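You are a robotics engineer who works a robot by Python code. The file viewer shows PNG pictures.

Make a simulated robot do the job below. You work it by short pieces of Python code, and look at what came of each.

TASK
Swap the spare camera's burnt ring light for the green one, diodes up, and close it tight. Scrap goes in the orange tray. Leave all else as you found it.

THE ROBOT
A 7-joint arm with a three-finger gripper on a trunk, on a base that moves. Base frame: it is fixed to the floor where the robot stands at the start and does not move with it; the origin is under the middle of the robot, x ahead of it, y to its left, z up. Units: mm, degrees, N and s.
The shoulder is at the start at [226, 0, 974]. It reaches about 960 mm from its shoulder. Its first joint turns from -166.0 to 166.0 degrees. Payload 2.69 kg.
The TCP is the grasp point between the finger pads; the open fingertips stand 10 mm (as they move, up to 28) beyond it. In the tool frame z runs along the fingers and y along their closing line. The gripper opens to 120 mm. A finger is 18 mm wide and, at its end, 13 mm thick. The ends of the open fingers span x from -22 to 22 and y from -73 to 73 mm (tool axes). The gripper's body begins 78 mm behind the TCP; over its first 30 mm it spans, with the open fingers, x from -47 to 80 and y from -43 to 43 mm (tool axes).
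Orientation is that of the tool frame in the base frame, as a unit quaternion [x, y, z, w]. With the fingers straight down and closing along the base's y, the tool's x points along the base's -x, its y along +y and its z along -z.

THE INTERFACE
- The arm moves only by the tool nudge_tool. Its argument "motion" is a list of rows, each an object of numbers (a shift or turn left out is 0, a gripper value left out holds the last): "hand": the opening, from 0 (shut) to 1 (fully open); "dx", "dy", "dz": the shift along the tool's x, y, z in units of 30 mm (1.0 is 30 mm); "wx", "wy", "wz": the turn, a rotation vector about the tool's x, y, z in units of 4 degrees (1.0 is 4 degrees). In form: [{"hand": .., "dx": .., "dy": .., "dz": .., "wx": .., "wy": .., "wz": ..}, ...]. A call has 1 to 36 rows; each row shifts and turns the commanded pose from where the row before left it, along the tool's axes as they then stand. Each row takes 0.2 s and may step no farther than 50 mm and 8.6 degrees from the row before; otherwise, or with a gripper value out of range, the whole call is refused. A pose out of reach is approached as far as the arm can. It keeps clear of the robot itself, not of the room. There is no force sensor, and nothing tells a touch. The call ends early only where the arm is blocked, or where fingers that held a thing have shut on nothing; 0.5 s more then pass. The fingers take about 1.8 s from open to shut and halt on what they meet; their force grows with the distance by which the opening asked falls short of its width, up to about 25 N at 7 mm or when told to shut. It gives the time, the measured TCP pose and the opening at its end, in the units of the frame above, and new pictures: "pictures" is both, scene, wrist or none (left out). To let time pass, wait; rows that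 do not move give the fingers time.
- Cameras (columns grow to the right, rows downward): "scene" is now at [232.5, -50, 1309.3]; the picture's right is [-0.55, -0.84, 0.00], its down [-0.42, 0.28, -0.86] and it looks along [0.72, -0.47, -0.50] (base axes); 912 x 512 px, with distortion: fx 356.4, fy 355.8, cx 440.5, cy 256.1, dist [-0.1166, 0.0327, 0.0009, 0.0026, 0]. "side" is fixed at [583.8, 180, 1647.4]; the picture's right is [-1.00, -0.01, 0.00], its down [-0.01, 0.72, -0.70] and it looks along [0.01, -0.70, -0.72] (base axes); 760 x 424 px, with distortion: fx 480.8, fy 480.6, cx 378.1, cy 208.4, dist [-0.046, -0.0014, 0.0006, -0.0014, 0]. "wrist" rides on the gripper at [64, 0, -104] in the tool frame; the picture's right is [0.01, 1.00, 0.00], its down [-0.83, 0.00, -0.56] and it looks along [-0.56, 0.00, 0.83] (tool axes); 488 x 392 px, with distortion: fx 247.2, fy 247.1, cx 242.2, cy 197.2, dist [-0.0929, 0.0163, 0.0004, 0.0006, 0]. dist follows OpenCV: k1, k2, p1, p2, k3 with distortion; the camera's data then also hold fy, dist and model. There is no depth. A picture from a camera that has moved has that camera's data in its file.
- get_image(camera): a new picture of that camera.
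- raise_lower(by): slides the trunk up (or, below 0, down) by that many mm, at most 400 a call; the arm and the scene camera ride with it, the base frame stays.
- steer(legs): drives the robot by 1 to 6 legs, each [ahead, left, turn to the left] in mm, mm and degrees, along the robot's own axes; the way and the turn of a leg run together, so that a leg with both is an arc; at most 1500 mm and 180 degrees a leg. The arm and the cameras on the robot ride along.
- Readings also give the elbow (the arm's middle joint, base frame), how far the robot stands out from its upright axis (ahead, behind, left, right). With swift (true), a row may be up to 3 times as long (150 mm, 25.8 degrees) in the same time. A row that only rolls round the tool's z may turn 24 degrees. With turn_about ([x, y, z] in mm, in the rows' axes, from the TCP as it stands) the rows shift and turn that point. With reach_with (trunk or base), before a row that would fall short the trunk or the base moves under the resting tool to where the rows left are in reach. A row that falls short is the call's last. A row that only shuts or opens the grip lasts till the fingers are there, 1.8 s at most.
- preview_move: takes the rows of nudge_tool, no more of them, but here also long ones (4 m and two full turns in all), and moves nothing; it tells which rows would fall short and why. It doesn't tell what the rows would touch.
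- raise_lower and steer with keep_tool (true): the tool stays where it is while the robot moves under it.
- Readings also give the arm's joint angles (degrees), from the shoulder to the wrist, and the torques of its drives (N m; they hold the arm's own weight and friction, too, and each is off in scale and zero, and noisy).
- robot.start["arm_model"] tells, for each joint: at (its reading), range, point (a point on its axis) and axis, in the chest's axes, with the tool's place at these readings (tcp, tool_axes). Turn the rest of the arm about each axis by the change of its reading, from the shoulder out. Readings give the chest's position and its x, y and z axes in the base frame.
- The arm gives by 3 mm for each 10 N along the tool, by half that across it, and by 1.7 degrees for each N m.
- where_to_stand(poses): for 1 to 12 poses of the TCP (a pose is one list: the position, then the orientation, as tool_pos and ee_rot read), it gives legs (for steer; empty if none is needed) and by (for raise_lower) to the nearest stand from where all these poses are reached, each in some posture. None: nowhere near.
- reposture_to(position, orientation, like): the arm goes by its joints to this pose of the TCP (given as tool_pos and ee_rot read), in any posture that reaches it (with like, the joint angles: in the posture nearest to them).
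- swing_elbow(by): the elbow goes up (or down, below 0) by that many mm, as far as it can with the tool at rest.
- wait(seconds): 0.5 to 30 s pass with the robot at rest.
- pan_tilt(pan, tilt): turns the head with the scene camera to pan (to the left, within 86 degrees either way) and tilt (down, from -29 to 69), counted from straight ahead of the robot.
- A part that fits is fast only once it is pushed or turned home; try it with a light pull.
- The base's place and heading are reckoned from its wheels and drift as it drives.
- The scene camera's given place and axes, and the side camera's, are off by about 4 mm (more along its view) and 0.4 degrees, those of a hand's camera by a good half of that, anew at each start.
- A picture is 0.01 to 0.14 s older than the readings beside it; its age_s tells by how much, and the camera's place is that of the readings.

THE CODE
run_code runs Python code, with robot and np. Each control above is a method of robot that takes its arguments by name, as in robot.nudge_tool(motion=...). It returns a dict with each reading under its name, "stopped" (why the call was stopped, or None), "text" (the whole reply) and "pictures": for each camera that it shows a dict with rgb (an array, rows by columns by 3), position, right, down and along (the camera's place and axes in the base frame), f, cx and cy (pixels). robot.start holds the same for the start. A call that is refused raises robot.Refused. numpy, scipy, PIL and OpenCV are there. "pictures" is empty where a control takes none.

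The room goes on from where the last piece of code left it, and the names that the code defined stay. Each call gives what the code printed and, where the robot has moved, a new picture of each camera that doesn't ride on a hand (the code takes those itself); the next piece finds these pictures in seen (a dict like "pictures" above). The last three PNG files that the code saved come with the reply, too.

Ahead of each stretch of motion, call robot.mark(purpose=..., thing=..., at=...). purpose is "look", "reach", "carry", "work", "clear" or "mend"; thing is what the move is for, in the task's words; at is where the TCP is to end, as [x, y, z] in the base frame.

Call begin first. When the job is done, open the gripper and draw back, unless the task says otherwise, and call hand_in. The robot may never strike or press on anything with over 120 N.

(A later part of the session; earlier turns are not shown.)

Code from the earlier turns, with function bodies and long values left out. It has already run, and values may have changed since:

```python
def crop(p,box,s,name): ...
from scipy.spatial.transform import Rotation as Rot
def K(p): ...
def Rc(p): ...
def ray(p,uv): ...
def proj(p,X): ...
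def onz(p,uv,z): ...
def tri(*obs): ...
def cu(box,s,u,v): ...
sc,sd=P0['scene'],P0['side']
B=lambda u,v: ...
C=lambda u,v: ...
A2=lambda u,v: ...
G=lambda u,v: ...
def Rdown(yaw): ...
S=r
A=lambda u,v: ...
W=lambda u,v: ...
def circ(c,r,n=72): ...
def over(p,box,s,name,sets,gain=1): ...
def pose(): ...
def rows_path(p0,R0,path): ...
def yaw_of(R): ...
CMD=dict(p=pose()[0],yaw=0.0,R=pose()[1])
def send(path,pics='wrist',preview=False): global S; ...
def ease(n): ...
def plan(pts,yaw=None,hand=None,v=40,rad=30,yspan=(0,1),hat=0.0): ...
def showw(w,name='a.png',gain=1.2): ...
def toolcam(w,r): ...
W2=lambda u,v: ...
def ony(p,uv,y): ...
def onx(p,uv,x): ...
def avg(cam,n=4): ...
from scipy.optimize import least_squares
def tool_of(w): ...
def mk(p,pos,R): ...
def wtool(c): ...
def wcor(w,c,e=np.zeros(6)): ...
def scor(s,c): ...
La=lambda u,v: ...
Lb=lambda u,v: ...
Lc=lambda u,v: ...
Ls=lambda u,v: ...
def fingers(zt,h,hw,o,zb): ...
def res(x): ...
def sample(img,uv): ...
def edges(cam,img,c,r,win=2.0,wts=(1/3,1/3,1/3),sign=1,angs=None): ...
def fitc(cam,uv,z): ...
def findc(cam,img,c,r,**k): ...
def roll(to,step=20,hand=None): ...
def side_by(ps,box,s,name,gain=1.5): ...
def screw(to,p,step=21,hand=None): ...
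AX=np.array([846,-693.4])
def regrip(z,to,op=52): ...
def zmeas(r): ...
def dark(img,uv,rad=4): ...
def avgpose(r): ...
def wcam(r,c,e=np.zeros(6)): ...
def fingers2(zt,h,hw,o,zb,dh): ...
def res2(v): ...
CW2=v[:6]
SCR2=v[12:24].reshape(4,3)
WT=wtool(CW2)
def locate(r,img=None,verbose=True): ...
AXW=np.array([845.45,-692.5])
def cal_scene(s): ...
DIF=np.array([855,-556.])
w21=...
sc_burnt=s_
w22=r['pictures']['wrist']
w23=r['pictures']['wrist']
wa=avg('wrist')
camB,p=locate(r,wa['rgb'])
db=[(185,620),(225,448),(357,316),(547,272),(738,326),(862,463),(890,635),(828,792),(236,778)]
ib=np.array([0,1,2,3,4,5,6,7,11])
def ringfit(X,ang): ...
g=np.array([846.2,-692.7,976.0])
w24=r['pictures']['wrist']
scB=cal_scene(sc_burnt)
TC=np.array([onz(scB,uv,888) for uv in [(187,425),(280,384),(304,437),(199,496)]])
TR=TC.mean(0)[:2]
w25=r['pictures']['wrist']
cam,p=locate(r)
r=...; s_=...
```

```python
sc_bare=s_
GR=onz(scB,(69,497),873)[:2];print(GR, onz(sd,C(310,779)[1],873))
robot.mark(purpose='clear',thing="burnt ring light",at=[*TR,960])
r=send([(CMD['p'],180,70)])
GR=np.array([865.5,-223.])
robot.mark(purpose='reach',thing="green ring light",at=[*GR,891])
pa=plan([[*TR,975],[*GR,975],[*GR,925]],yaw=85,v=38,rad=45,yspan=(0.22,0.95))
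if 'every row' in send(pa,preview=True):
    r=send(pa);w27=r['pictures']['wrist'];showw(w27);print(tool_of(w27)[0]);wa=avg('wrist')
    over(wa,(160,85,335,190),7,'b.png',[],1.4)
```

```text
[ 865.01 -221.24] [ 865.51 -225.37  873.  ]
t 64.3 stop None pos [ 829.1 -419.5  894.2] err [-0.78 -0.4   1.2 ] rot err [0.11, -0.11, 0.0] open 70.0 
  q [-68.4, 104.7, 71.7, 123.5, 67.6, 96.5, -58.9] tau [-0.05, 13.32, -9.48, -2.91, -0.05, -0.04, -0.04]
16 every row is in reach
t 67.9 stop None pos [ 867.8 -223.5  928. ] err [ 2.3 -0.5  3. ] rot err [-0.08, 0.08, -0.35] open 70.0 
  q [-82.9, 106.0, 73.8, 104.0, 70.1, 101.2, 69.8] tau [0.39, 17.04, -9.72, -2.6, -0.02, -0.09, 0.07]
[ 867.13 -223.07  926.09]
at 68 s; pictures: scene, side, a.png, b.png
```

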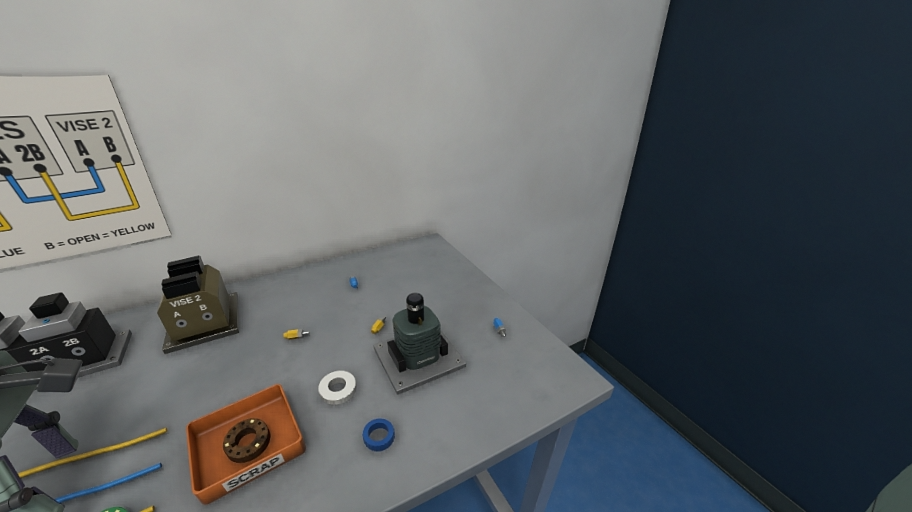

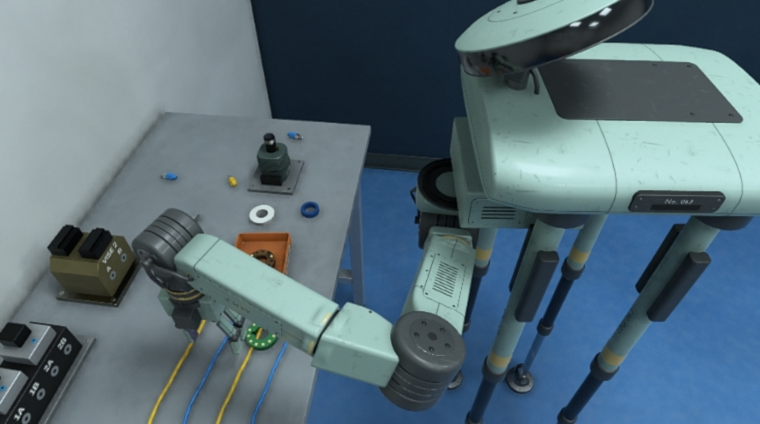

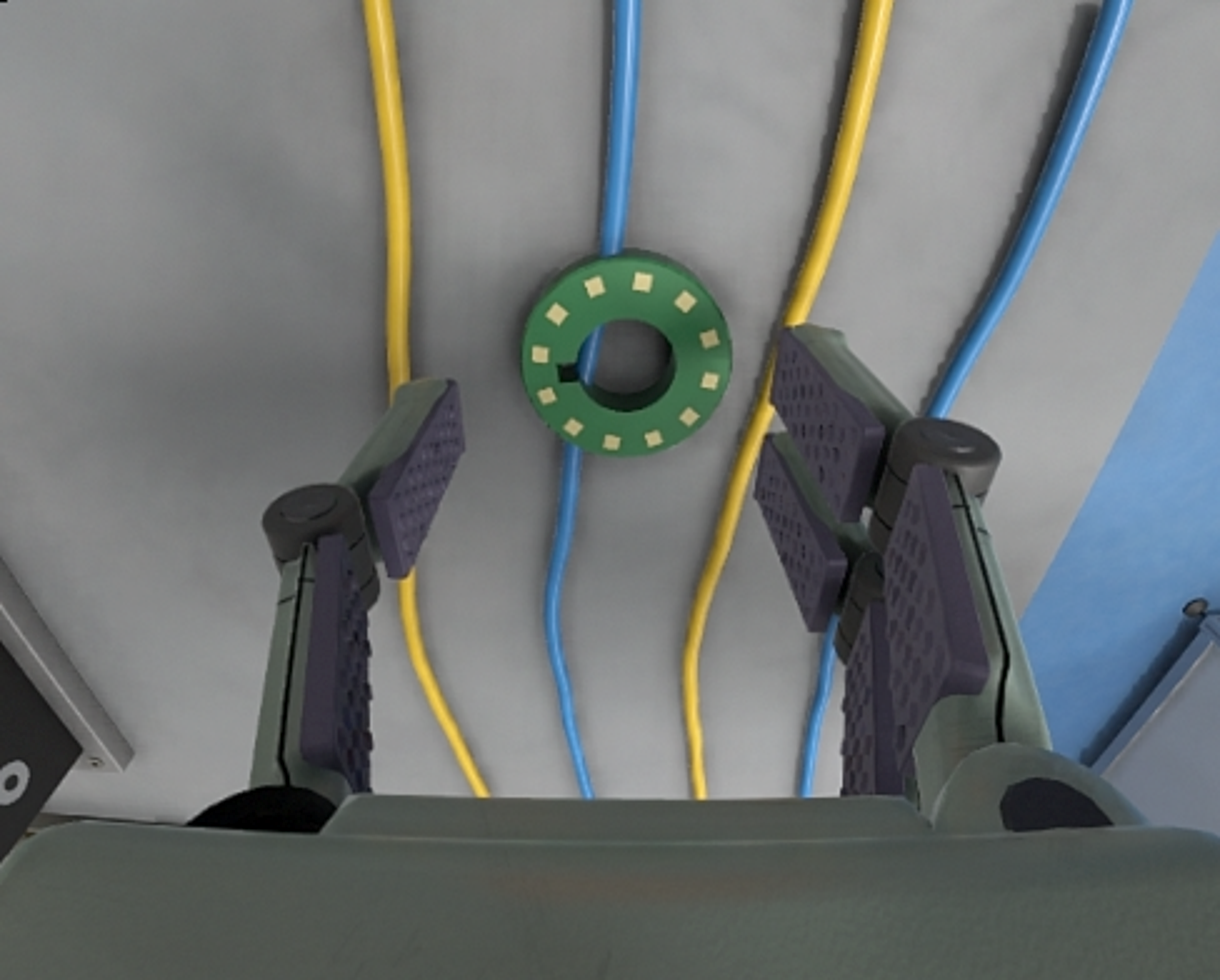

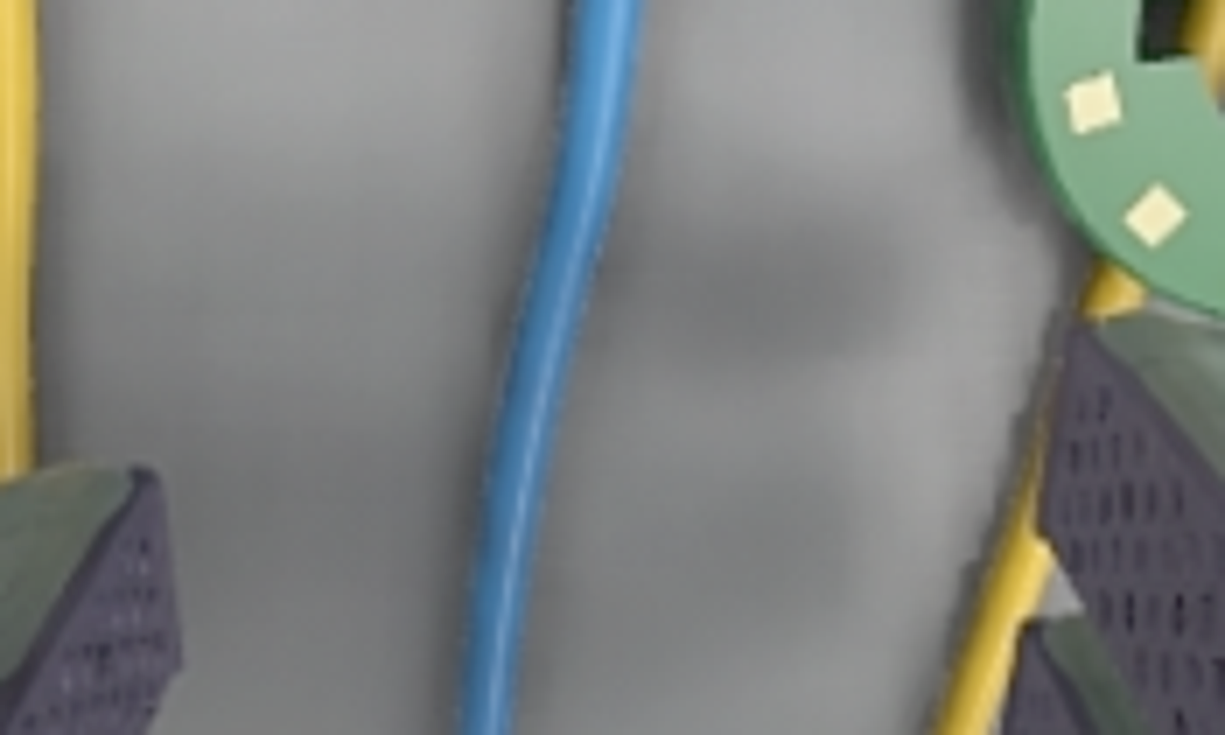

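```python
r1=robot.get_image(camera='wrist');wa=avg('wrist');print(r1['text'])
showw(wa,'a.png');print(np.abs(wa['rgb'].astype(float)-r1['pictures']['wrist']['rgb']).mean())
over(wa,(290,25,425,145),8,'b.png',[],1.2)
over(avg('side'),(190,280,330,390),8,'c.png',[],1.2)
```

```text
taken
4.154504014720643
at 68 s; pictures: a.png, b.png, c.png
```

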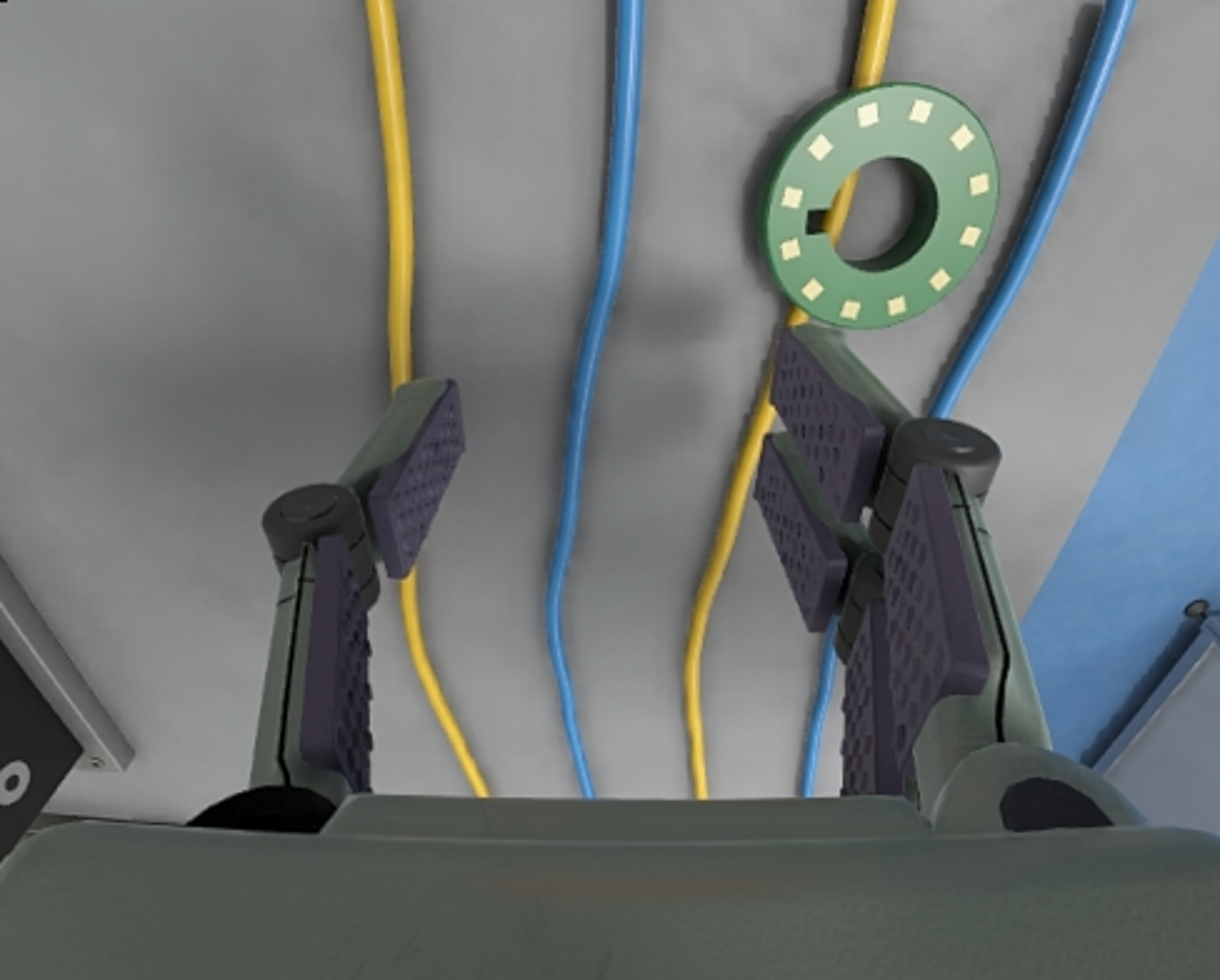

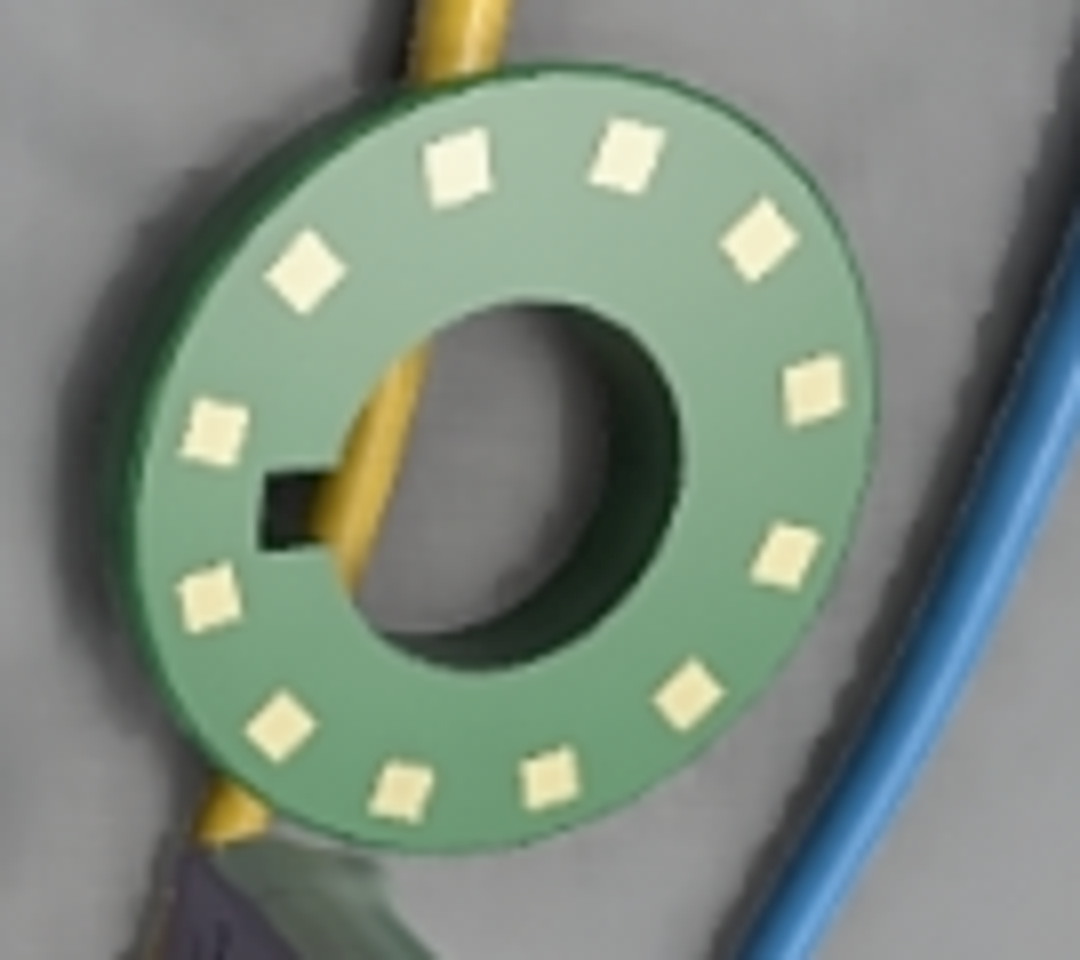

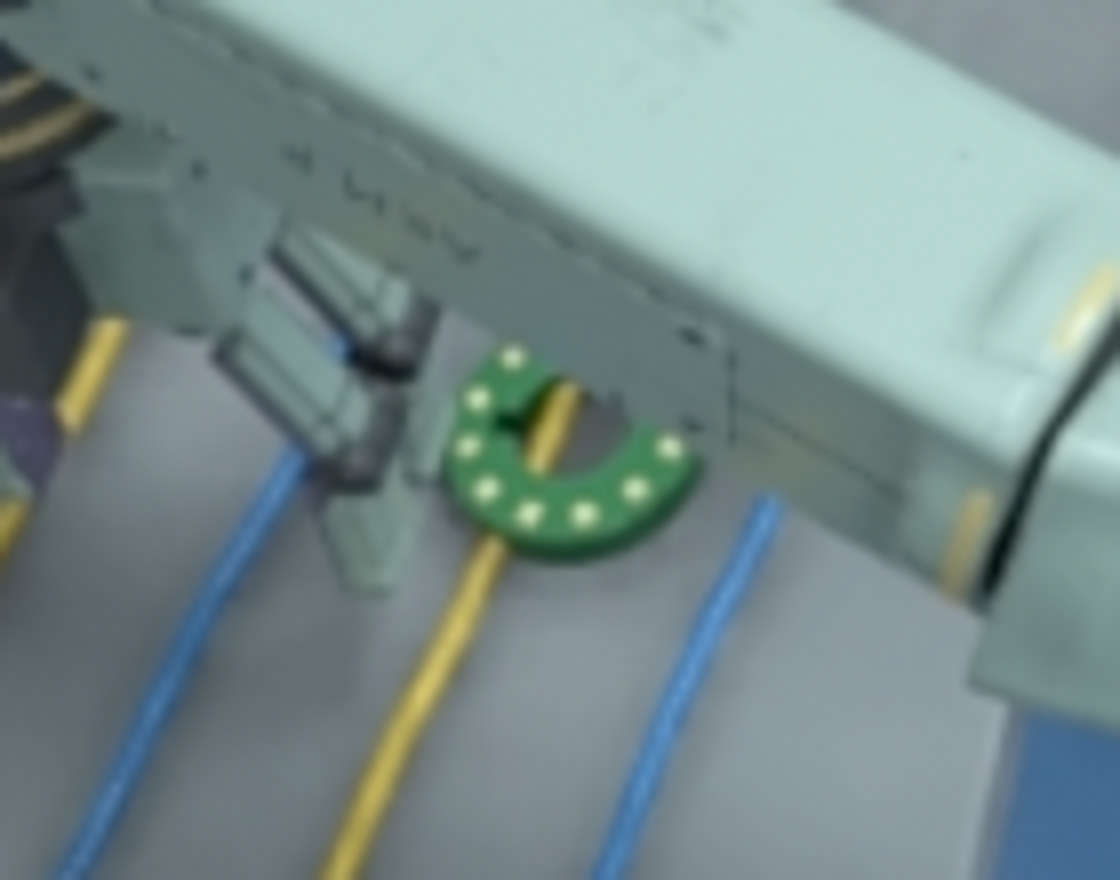

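```python
from scipy import ndimage as ni
def refine(img,uvs,rad=6):
    g=img[...,0].astype(float);out=[]
    for u,v in uvs:
        for it in range(3):
            yy,xx=np.mgrid[int(v)-rad-1:int(v)+rad+3,int(u)-rad-1:int(u)+rad+3];P=g[yy,xx];m=np.hypot(xx-u,yy-v)<=rad
            lo,hi=np.percentile(P[m],15),np.percentile(P[m],92);wgt=np.clip(((P-lo)/(hi-lo)-.25)/.5,0,1)*m
            u,v=(wgt*xx).sum()/wgt.sum(),(wgt*yy).sum()/wgt.sum()
        out.append((u,v))
    return np.array(out)
RD=23.4
def ring6(cam,uv,idx,x0):
    a=np.radians(-15-30*np.array(idx));M=np.c_[RD*np.cos(a),RD*np.sin(a),0*a]
    f=lambda q:(proj(cam,Rot.from_euler('zxy',q[3:],degrees=True).apply(M)+q[:3])-uv).ravel()
    s=least_squares(f,x0);return s.x,np.abs(s.fun).mean()
dg=[(216,433),(305,272),(457,168),(627,156),(759,240),(814,390),(786,555),(689,695),(550,777),(402,791),(280,726),(210,598)]
camG=wcam(S,CW2)
uv=refine(wa['rgb'],[cu((290,25),8,*q) for q in dg],7)
G6=ring6(camG,uv,range(12),[800,-250,873,0,0,0]);print(G6)
uv0=refine(w27['rgb'],[W2(*q) for q in [(540,354),(556,313),(595,287),(643,282),(686,301),(709,338),(710,381),(689,417),(653,438),(611,442),(573,427),(546,396)]])
print(ring6(camG,uv0,range(12),[865,-220,873,0,0,0]))
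for q in [(1060,140),(1020,250),(985,325),(940,410),(620,200),(595,340),(870,70),(795,318)]: print(onz(camG,W2(*q),863))
# burnt ring as held, for reference
uvb=[W2(*q) for q in [(509,417),(520,368),(561,328),(620,315),(677,331),(714,371),(721,422),(702,467),(661,497),(612,506),(563,495),(526,463)]]
for z in (18,19,20):print(ringfit(np.array([onz(WT,q,z) for q in uvb]),15+30*np.arange(12)))
```

```text
(array([ 798.85, -257.34,  873.42,    0.84,   -0.07,    0.  ]), np.float64(0.03610363007842565))
(array([ 863.9 , -223.08,  873.1 ,    0.67,   -0.21,   -0.03]), np.float64(0.02539555413328169))
[ 751.37 -271.75  863.  ]
[ 755.45 -244.82  863.  ]
[ 760.69 -224.1   863.  ]
[ 768.78 -197.66  863.  ]
[ 862.13 -264.05  863.  ]
[ 871.96 -227.87  863.  ]
[ 801.78 -288.79  863.  ]
[ 816.06 -229.7   863.  ]
(array([2.59, 0.31]), np.float64(23.36), np.float64(-103.9), np.float64(0.137))
(array([2.08, 0.32]), np.float64(23.553), np.float64(-103.9), np.float64(0.138))
(array([1.57, 0.34]), np.float64(23.745), np.float64(-103.9), np.float64(0.139))
at 68 s; pictures: none, as the robot has not moved
```

```python
def green(r,x0,img=None,idx=range(12),cam=None):
    cam=wcam(r,CW2) if cam is None else cam;img=r['pictures']['wrist']['rgb'] if img is None else img
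    a=np.radians(x0[3]-15-30*np.array(idx));uv=proj(cam,np.c_[RD*np.cos(a),RD*np.sin(a),0*a]+x0[:3])
    uv=refine(img,refine(img,uv,8),6);return ring6(cam,uv,idx,x0)+(uv,)
GR=G6[0][:2]
robot.mark(purpose='reach',thing="green ring light",at=[*GR,892])
r=send(plan([[GR[0]+1,GR[1]-.5,925],[GR[0]+1,GR[1]-.5,912]],yaw=77,hand=66,v=22,rad=12));wa=avg('wrist');showw(wa)
g6=green(r,G6[0],wa['rgb']);print(g6[:2],avgpose(r)[0],g6[0][:3]-avgpose(r)[0])
```

```text
t 69.9 stop None pos [ 801.8 -260.3  912.6] err [ 1.95 -2.46  0.6 ] rot err [0.07, -0.09, -0.07] open 66.0 
  q [-90.5, 103.6, 69.4, 119.5, 67.8, 100.5, 69.4] tau [0.3, 15.53, -8.88, -2.98, -0.13, 0.11, 0.03]
(array([ 798.68, -271.29,  901.98,   13.12,   15.71,   28.71]), np.float64(5.404782520886587)) [ 801.23 -259.98  912.62] [ -2.55 -11.31 -10.63]
at 70 s; pictures: scene, side, a.png
```

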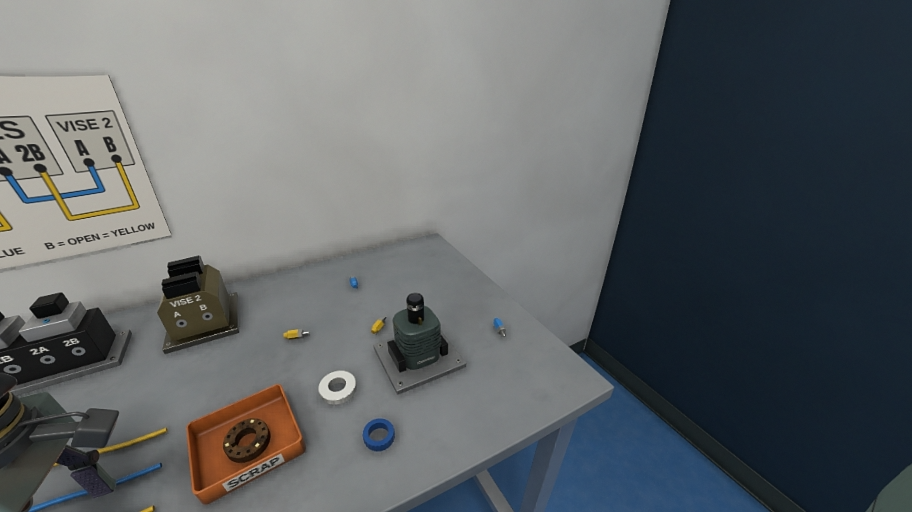

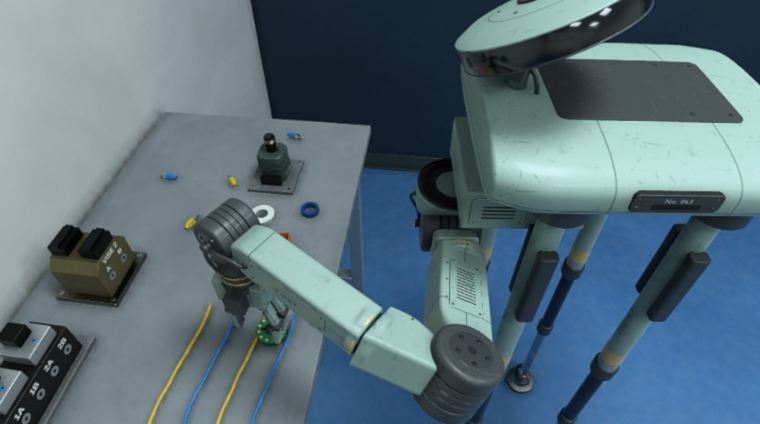

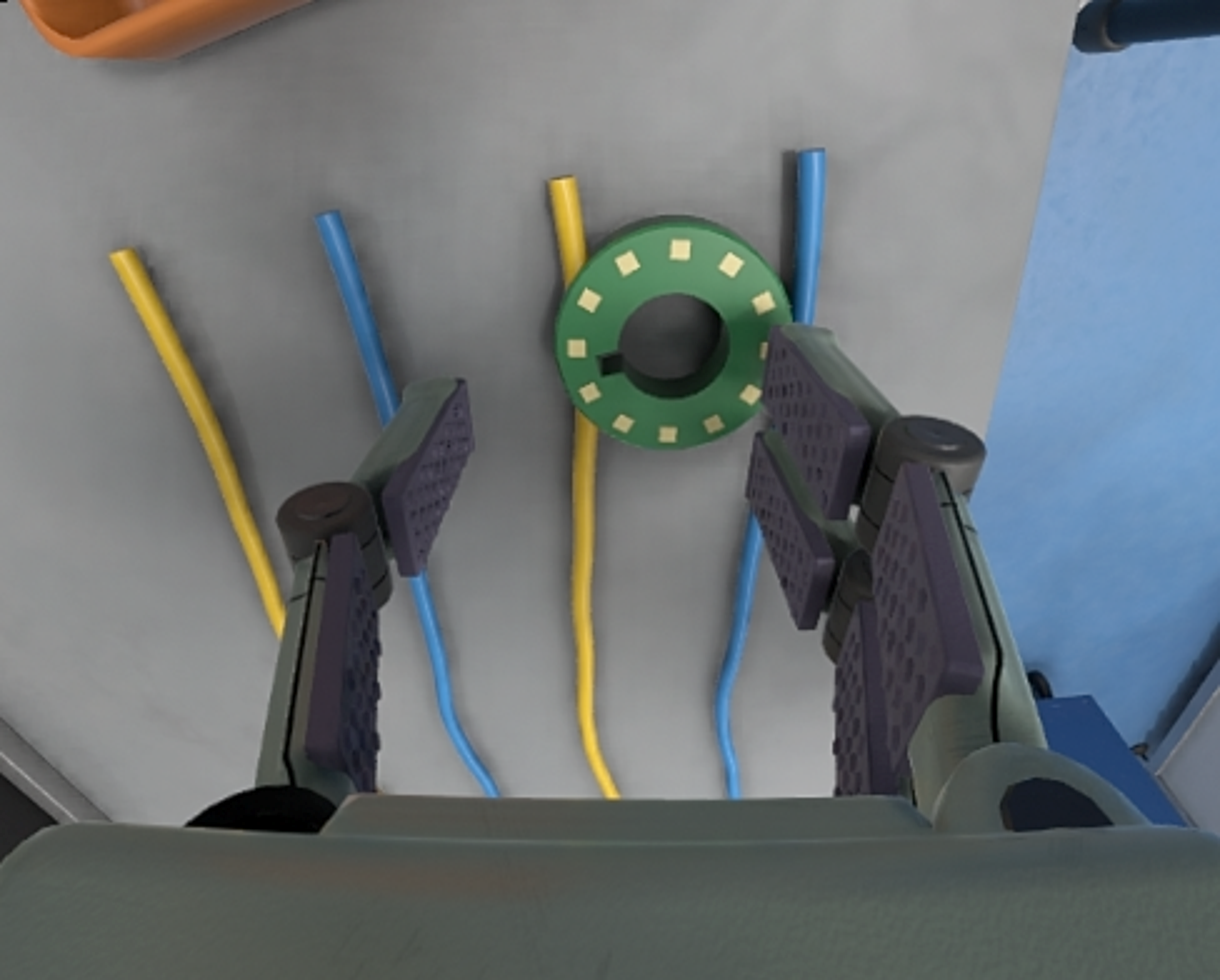

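```python
dg=[(576,348),(589,299),(627,263),(680,249),(731,264),(763,301),None,(749,395),(713,424),(668,434),(623,424),(589,393)]
idx=[i for i,q in enumerate(dg) if q and i!=7];uv=[W2(*dg[i]) for i in idx]
camG=wcam(S,CW2)
for im in (S['pictures']['wrist']['rgb'],wa['rgb']): print(ring6(camG,refine(im,uv),idx,[790,-265,873,0,0,0]))
rw=robot.wait(seconds=0.5);wb=avg('wrist',2);print(rw['time'],rw['tool_pos'])
G6=ring6(camG,refine(wb['rgb'],uv),idx,[790,-265,873,0,0,0]);print(G6);showw(wb)
for q in [(812,160),(808,250),(803,315),(748,560)]: print(onz(camG,W2(*q),864))
```

```text
(array([ 784.79, -267.36,  873.43,    1.72,   -0.42,   -0.48]), np.float64(0.0644996860929858))
(array([ 784.79, -267.37,  873.44,    1.72,   -0.42,   -0.47]), np.float64(0.06447300608160518))
70.4 [801.7, -260.3, 912.5]
(array([ 784.79, -267.23,  873.33,    1.71,   -0.47,   -0.72]), np.float64(0.07988422482841315))
[ 746.7  -301.09  864.  ]
[ 748.93 -281.37  864.  ]
[ 751.16 -265.56  864.  ]
[ 772.71 -188.68  864.  ]
at 70 s; pictures: scene, side, a.png
```

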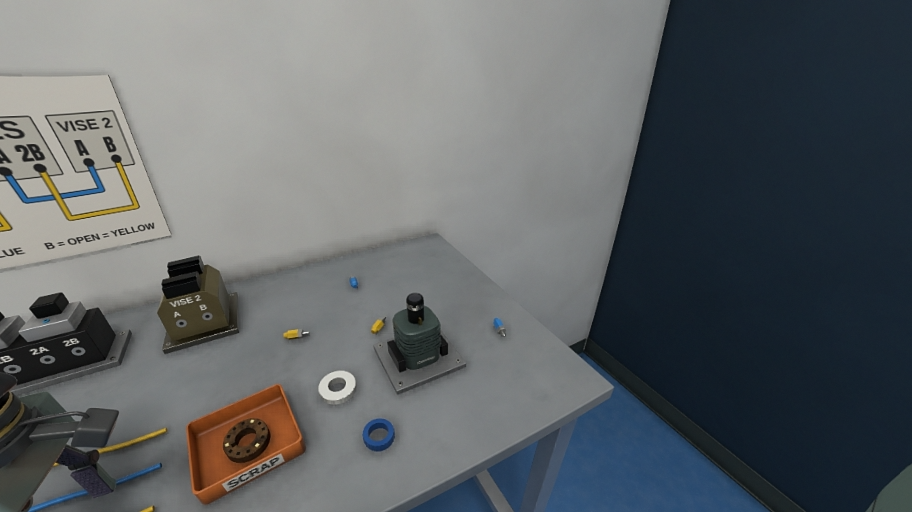

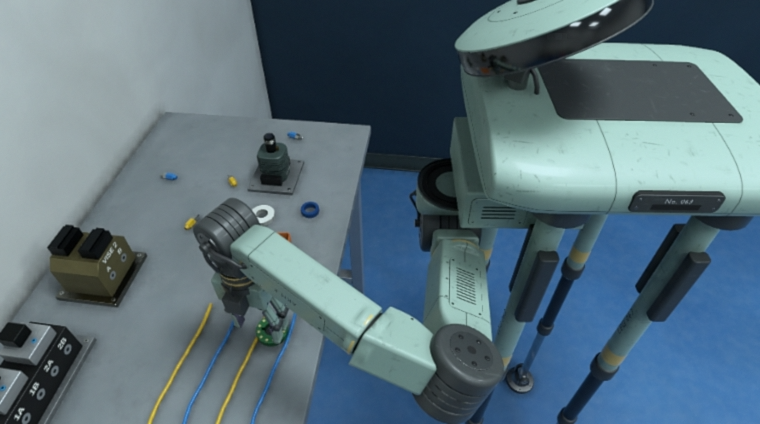

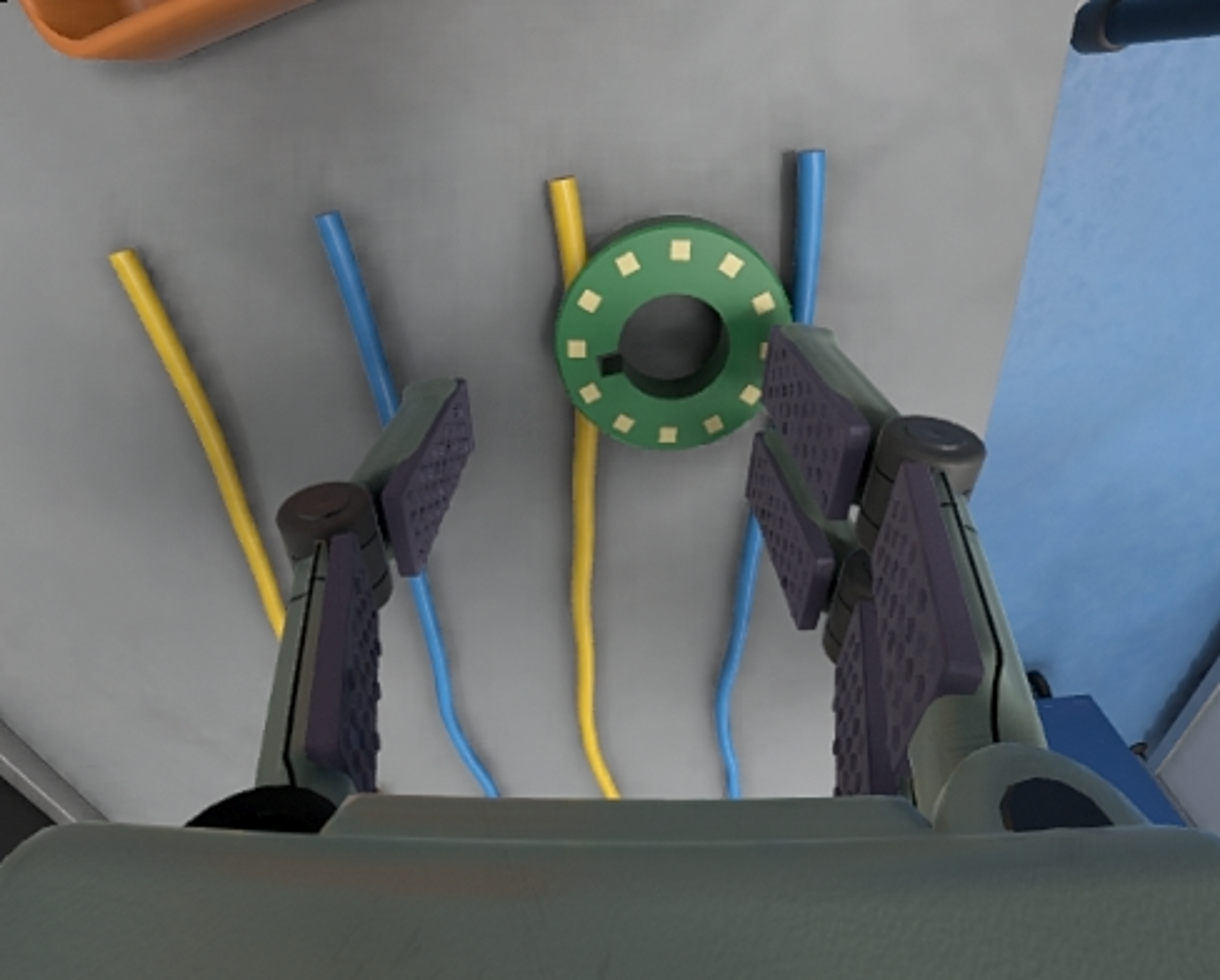

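```python
g=np.array([784.0,-265.7,892.5])
robot.mark(purpose='reach',thing="green ring light",at=g.tolist())
r=send(plan([[g[0],g[1],910],g],v=11,rad=7));w28=r['pictures']['wrist']
g6=green(r,G6[0]);d=g6[0][:3]-avgpose(r)[0];print(g6[:2],d,Rdown(77).inv().apply(d));showw(w28,'b.png')
if g6[1]<0.3 and np.hypot(*d[:2])<2.5:
    r=send([(g,77,45)]);w29=r['pictures']['wrist'];showw(w29)
    g6=green(r,G6[0]);d=g6[0][:3]-avgpose(r)[0];print(g6[:2],d,Rdown(77).inv().apply(d))
```

```text
t 71.6 stop None pos [ 784.9 -265.9  891.8] err [ 0.9 -0.2 -0.7] rot err [0.07, -0.09, -0.07] open 66.0 
  q [-92.5, 101.9, 70.5, 124.1, 69.1, 99.0, 67.6] tau [-0.05, 14.62, -9.44, -3.09, -0.08, 0.14, 0.05]
(array([ 784.98, -265.79,  874.1 ,    1.78,   -0.13,   -0.03]), np.float64(0.05612220030515047)) [ -0.79   0.1  -18.27] [ 0.08  0.79 18.27]
t 72.3 stop None pos [ 784.6 -265.7  892.1] err [ 0.6  0.  -0.4] rot err [0.07, -0.09, -0.07] open 56.8 
  q [-92.6, 101.9, 70.4, 124.1, 69.0, 99.0, 67.6] tau [0.37, 14.79, -9.22, -2.73, 0.0, 0.03, 0.02]
(array([ 785.04, -265.85,  873.72,    1.87,    0.17,   -0.26]), np.float64(0.07210853068028555)) [ -0.43  -0.16 -18.9 ] [ 0.25  0.38 18.9 ]
at 72 s; pictures: scene, side, b.png, a.png
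```

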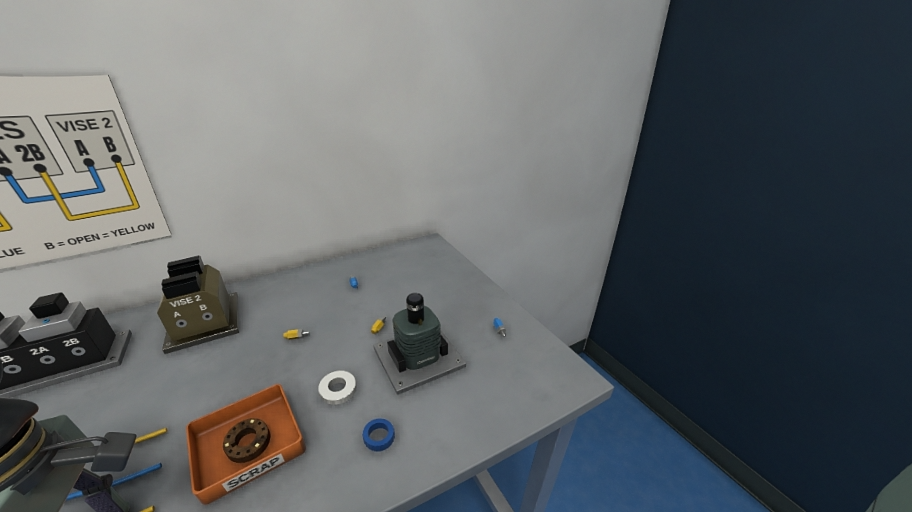

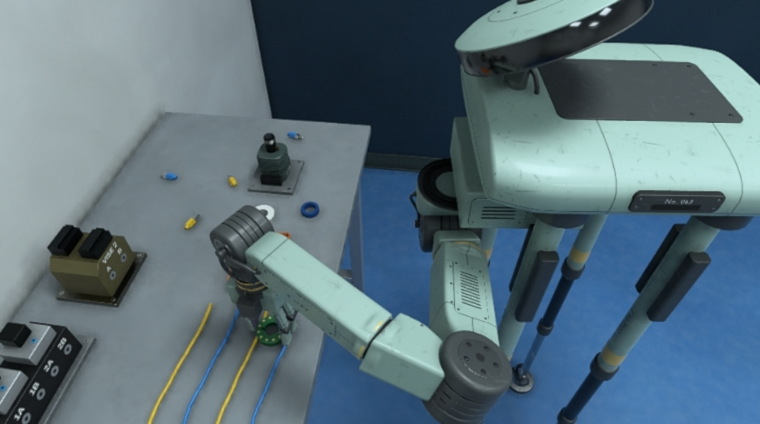

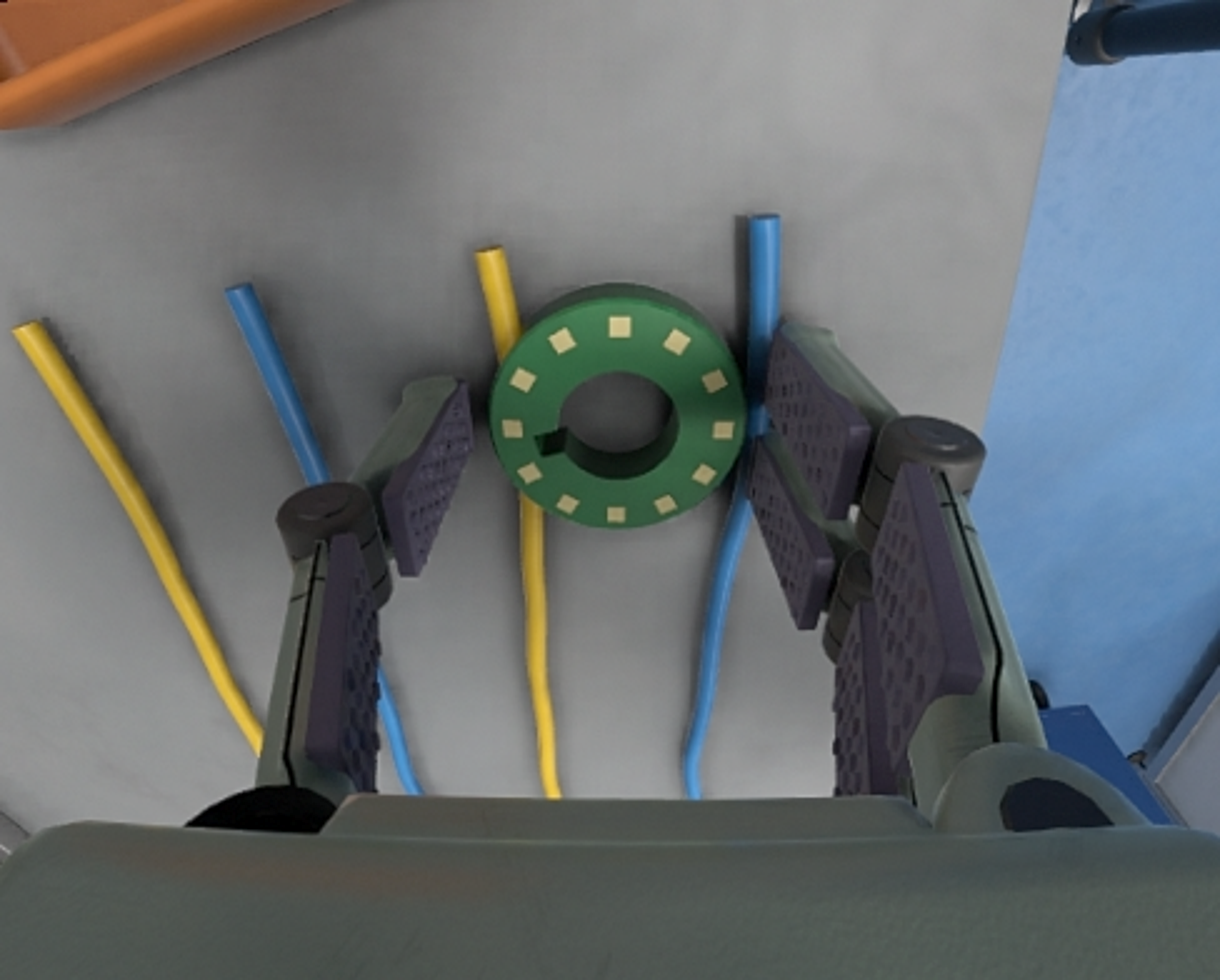

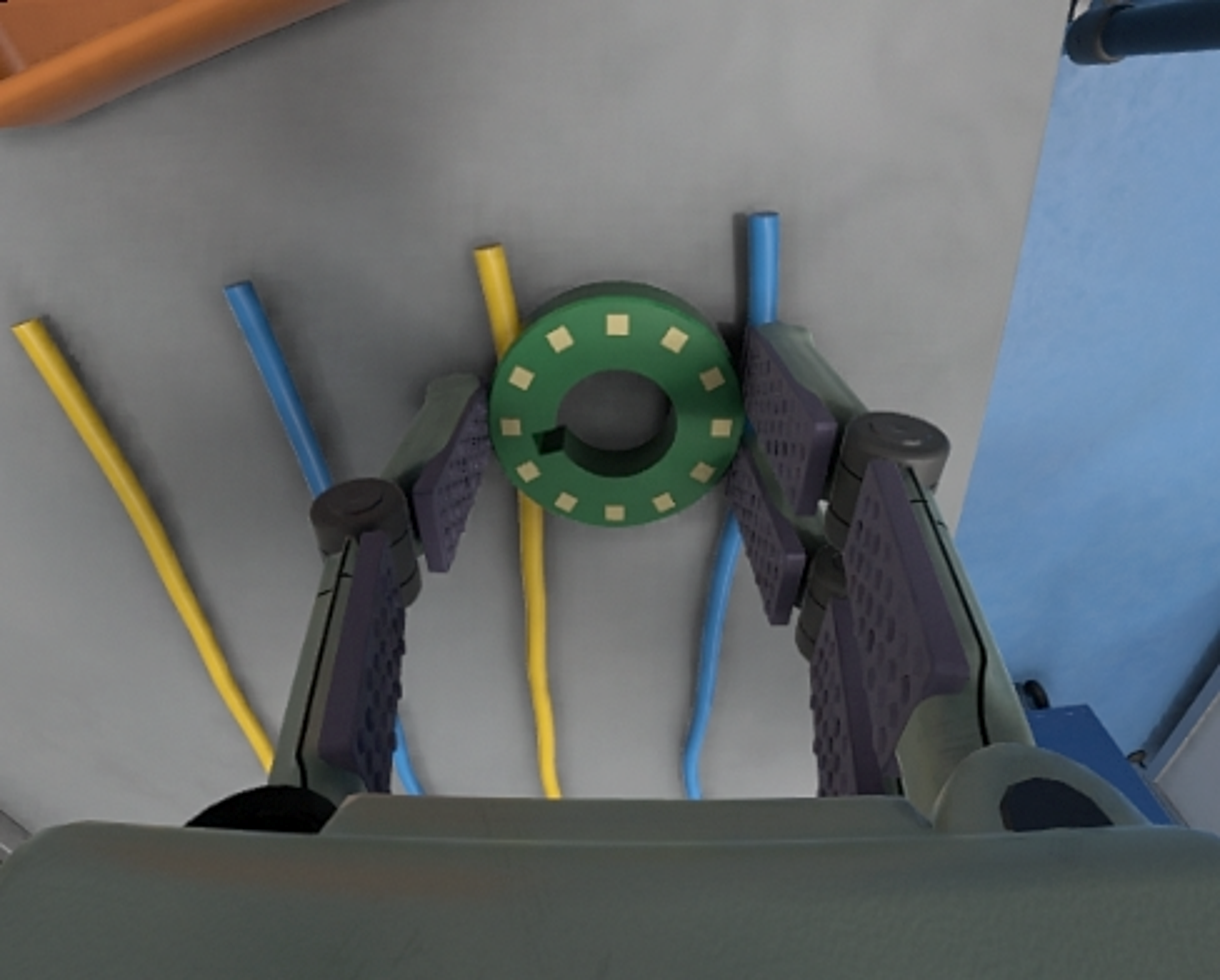

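```python
T=np.array([846.0,-691.4])
robot.mark(purpose='carry',thing="green ring light",at=[*T,977])
pa=plan([[g[0],g[1],975],[835,-600,1052],[*T,1055],[*T,1024]],yaw=249.2,v=38,rad=45,yspan=(0.1,0.95))
if 'every row' in send(pa,preview=True):
    r=send(pa);wa=avg('wrist');showw(wa);cam,p=locate(r,wa['rgb'])
    g6=green(r,np.r_[p+[0.4,0.1,-18.9],174,0,0],wa['rgb'],cam=cam);print(g6[:2],g6[0][:2]-AXW)
    over(cam,(185,100,305,220),9,'b.png',[circ([*AXW,985],9.5)],1.7)
    over(avg('scene'),(360,250,470,350),10,'c.png',[],1.3)
```

```text
25 every row is in reach
t 77.8 stop None pos [ 845.2 -689.8 1025.8] err [-0.8  1.6  1.8] rot err [-0.0, -0.0, -0.3] open 56.8 
  q [-21.5, 117.9, 71.0, 93.8, 59.8, 104.8, -150.2] tau [0.45, 16.22, -9.2, -3.76, -0.05, 0.02, 0.02]
screws [0, 2, 3] tool [ 844.59 -691.8  1025.82] cost 4.2
(array([ 845.08, -691.67, 1007.31,  174.58,   -3.71,   -0.95]), np.float64(0.6231292103182658)) [-0.37  0.83]
at 78 s; pictures: scene, side, a.png, b.png, c.png
```

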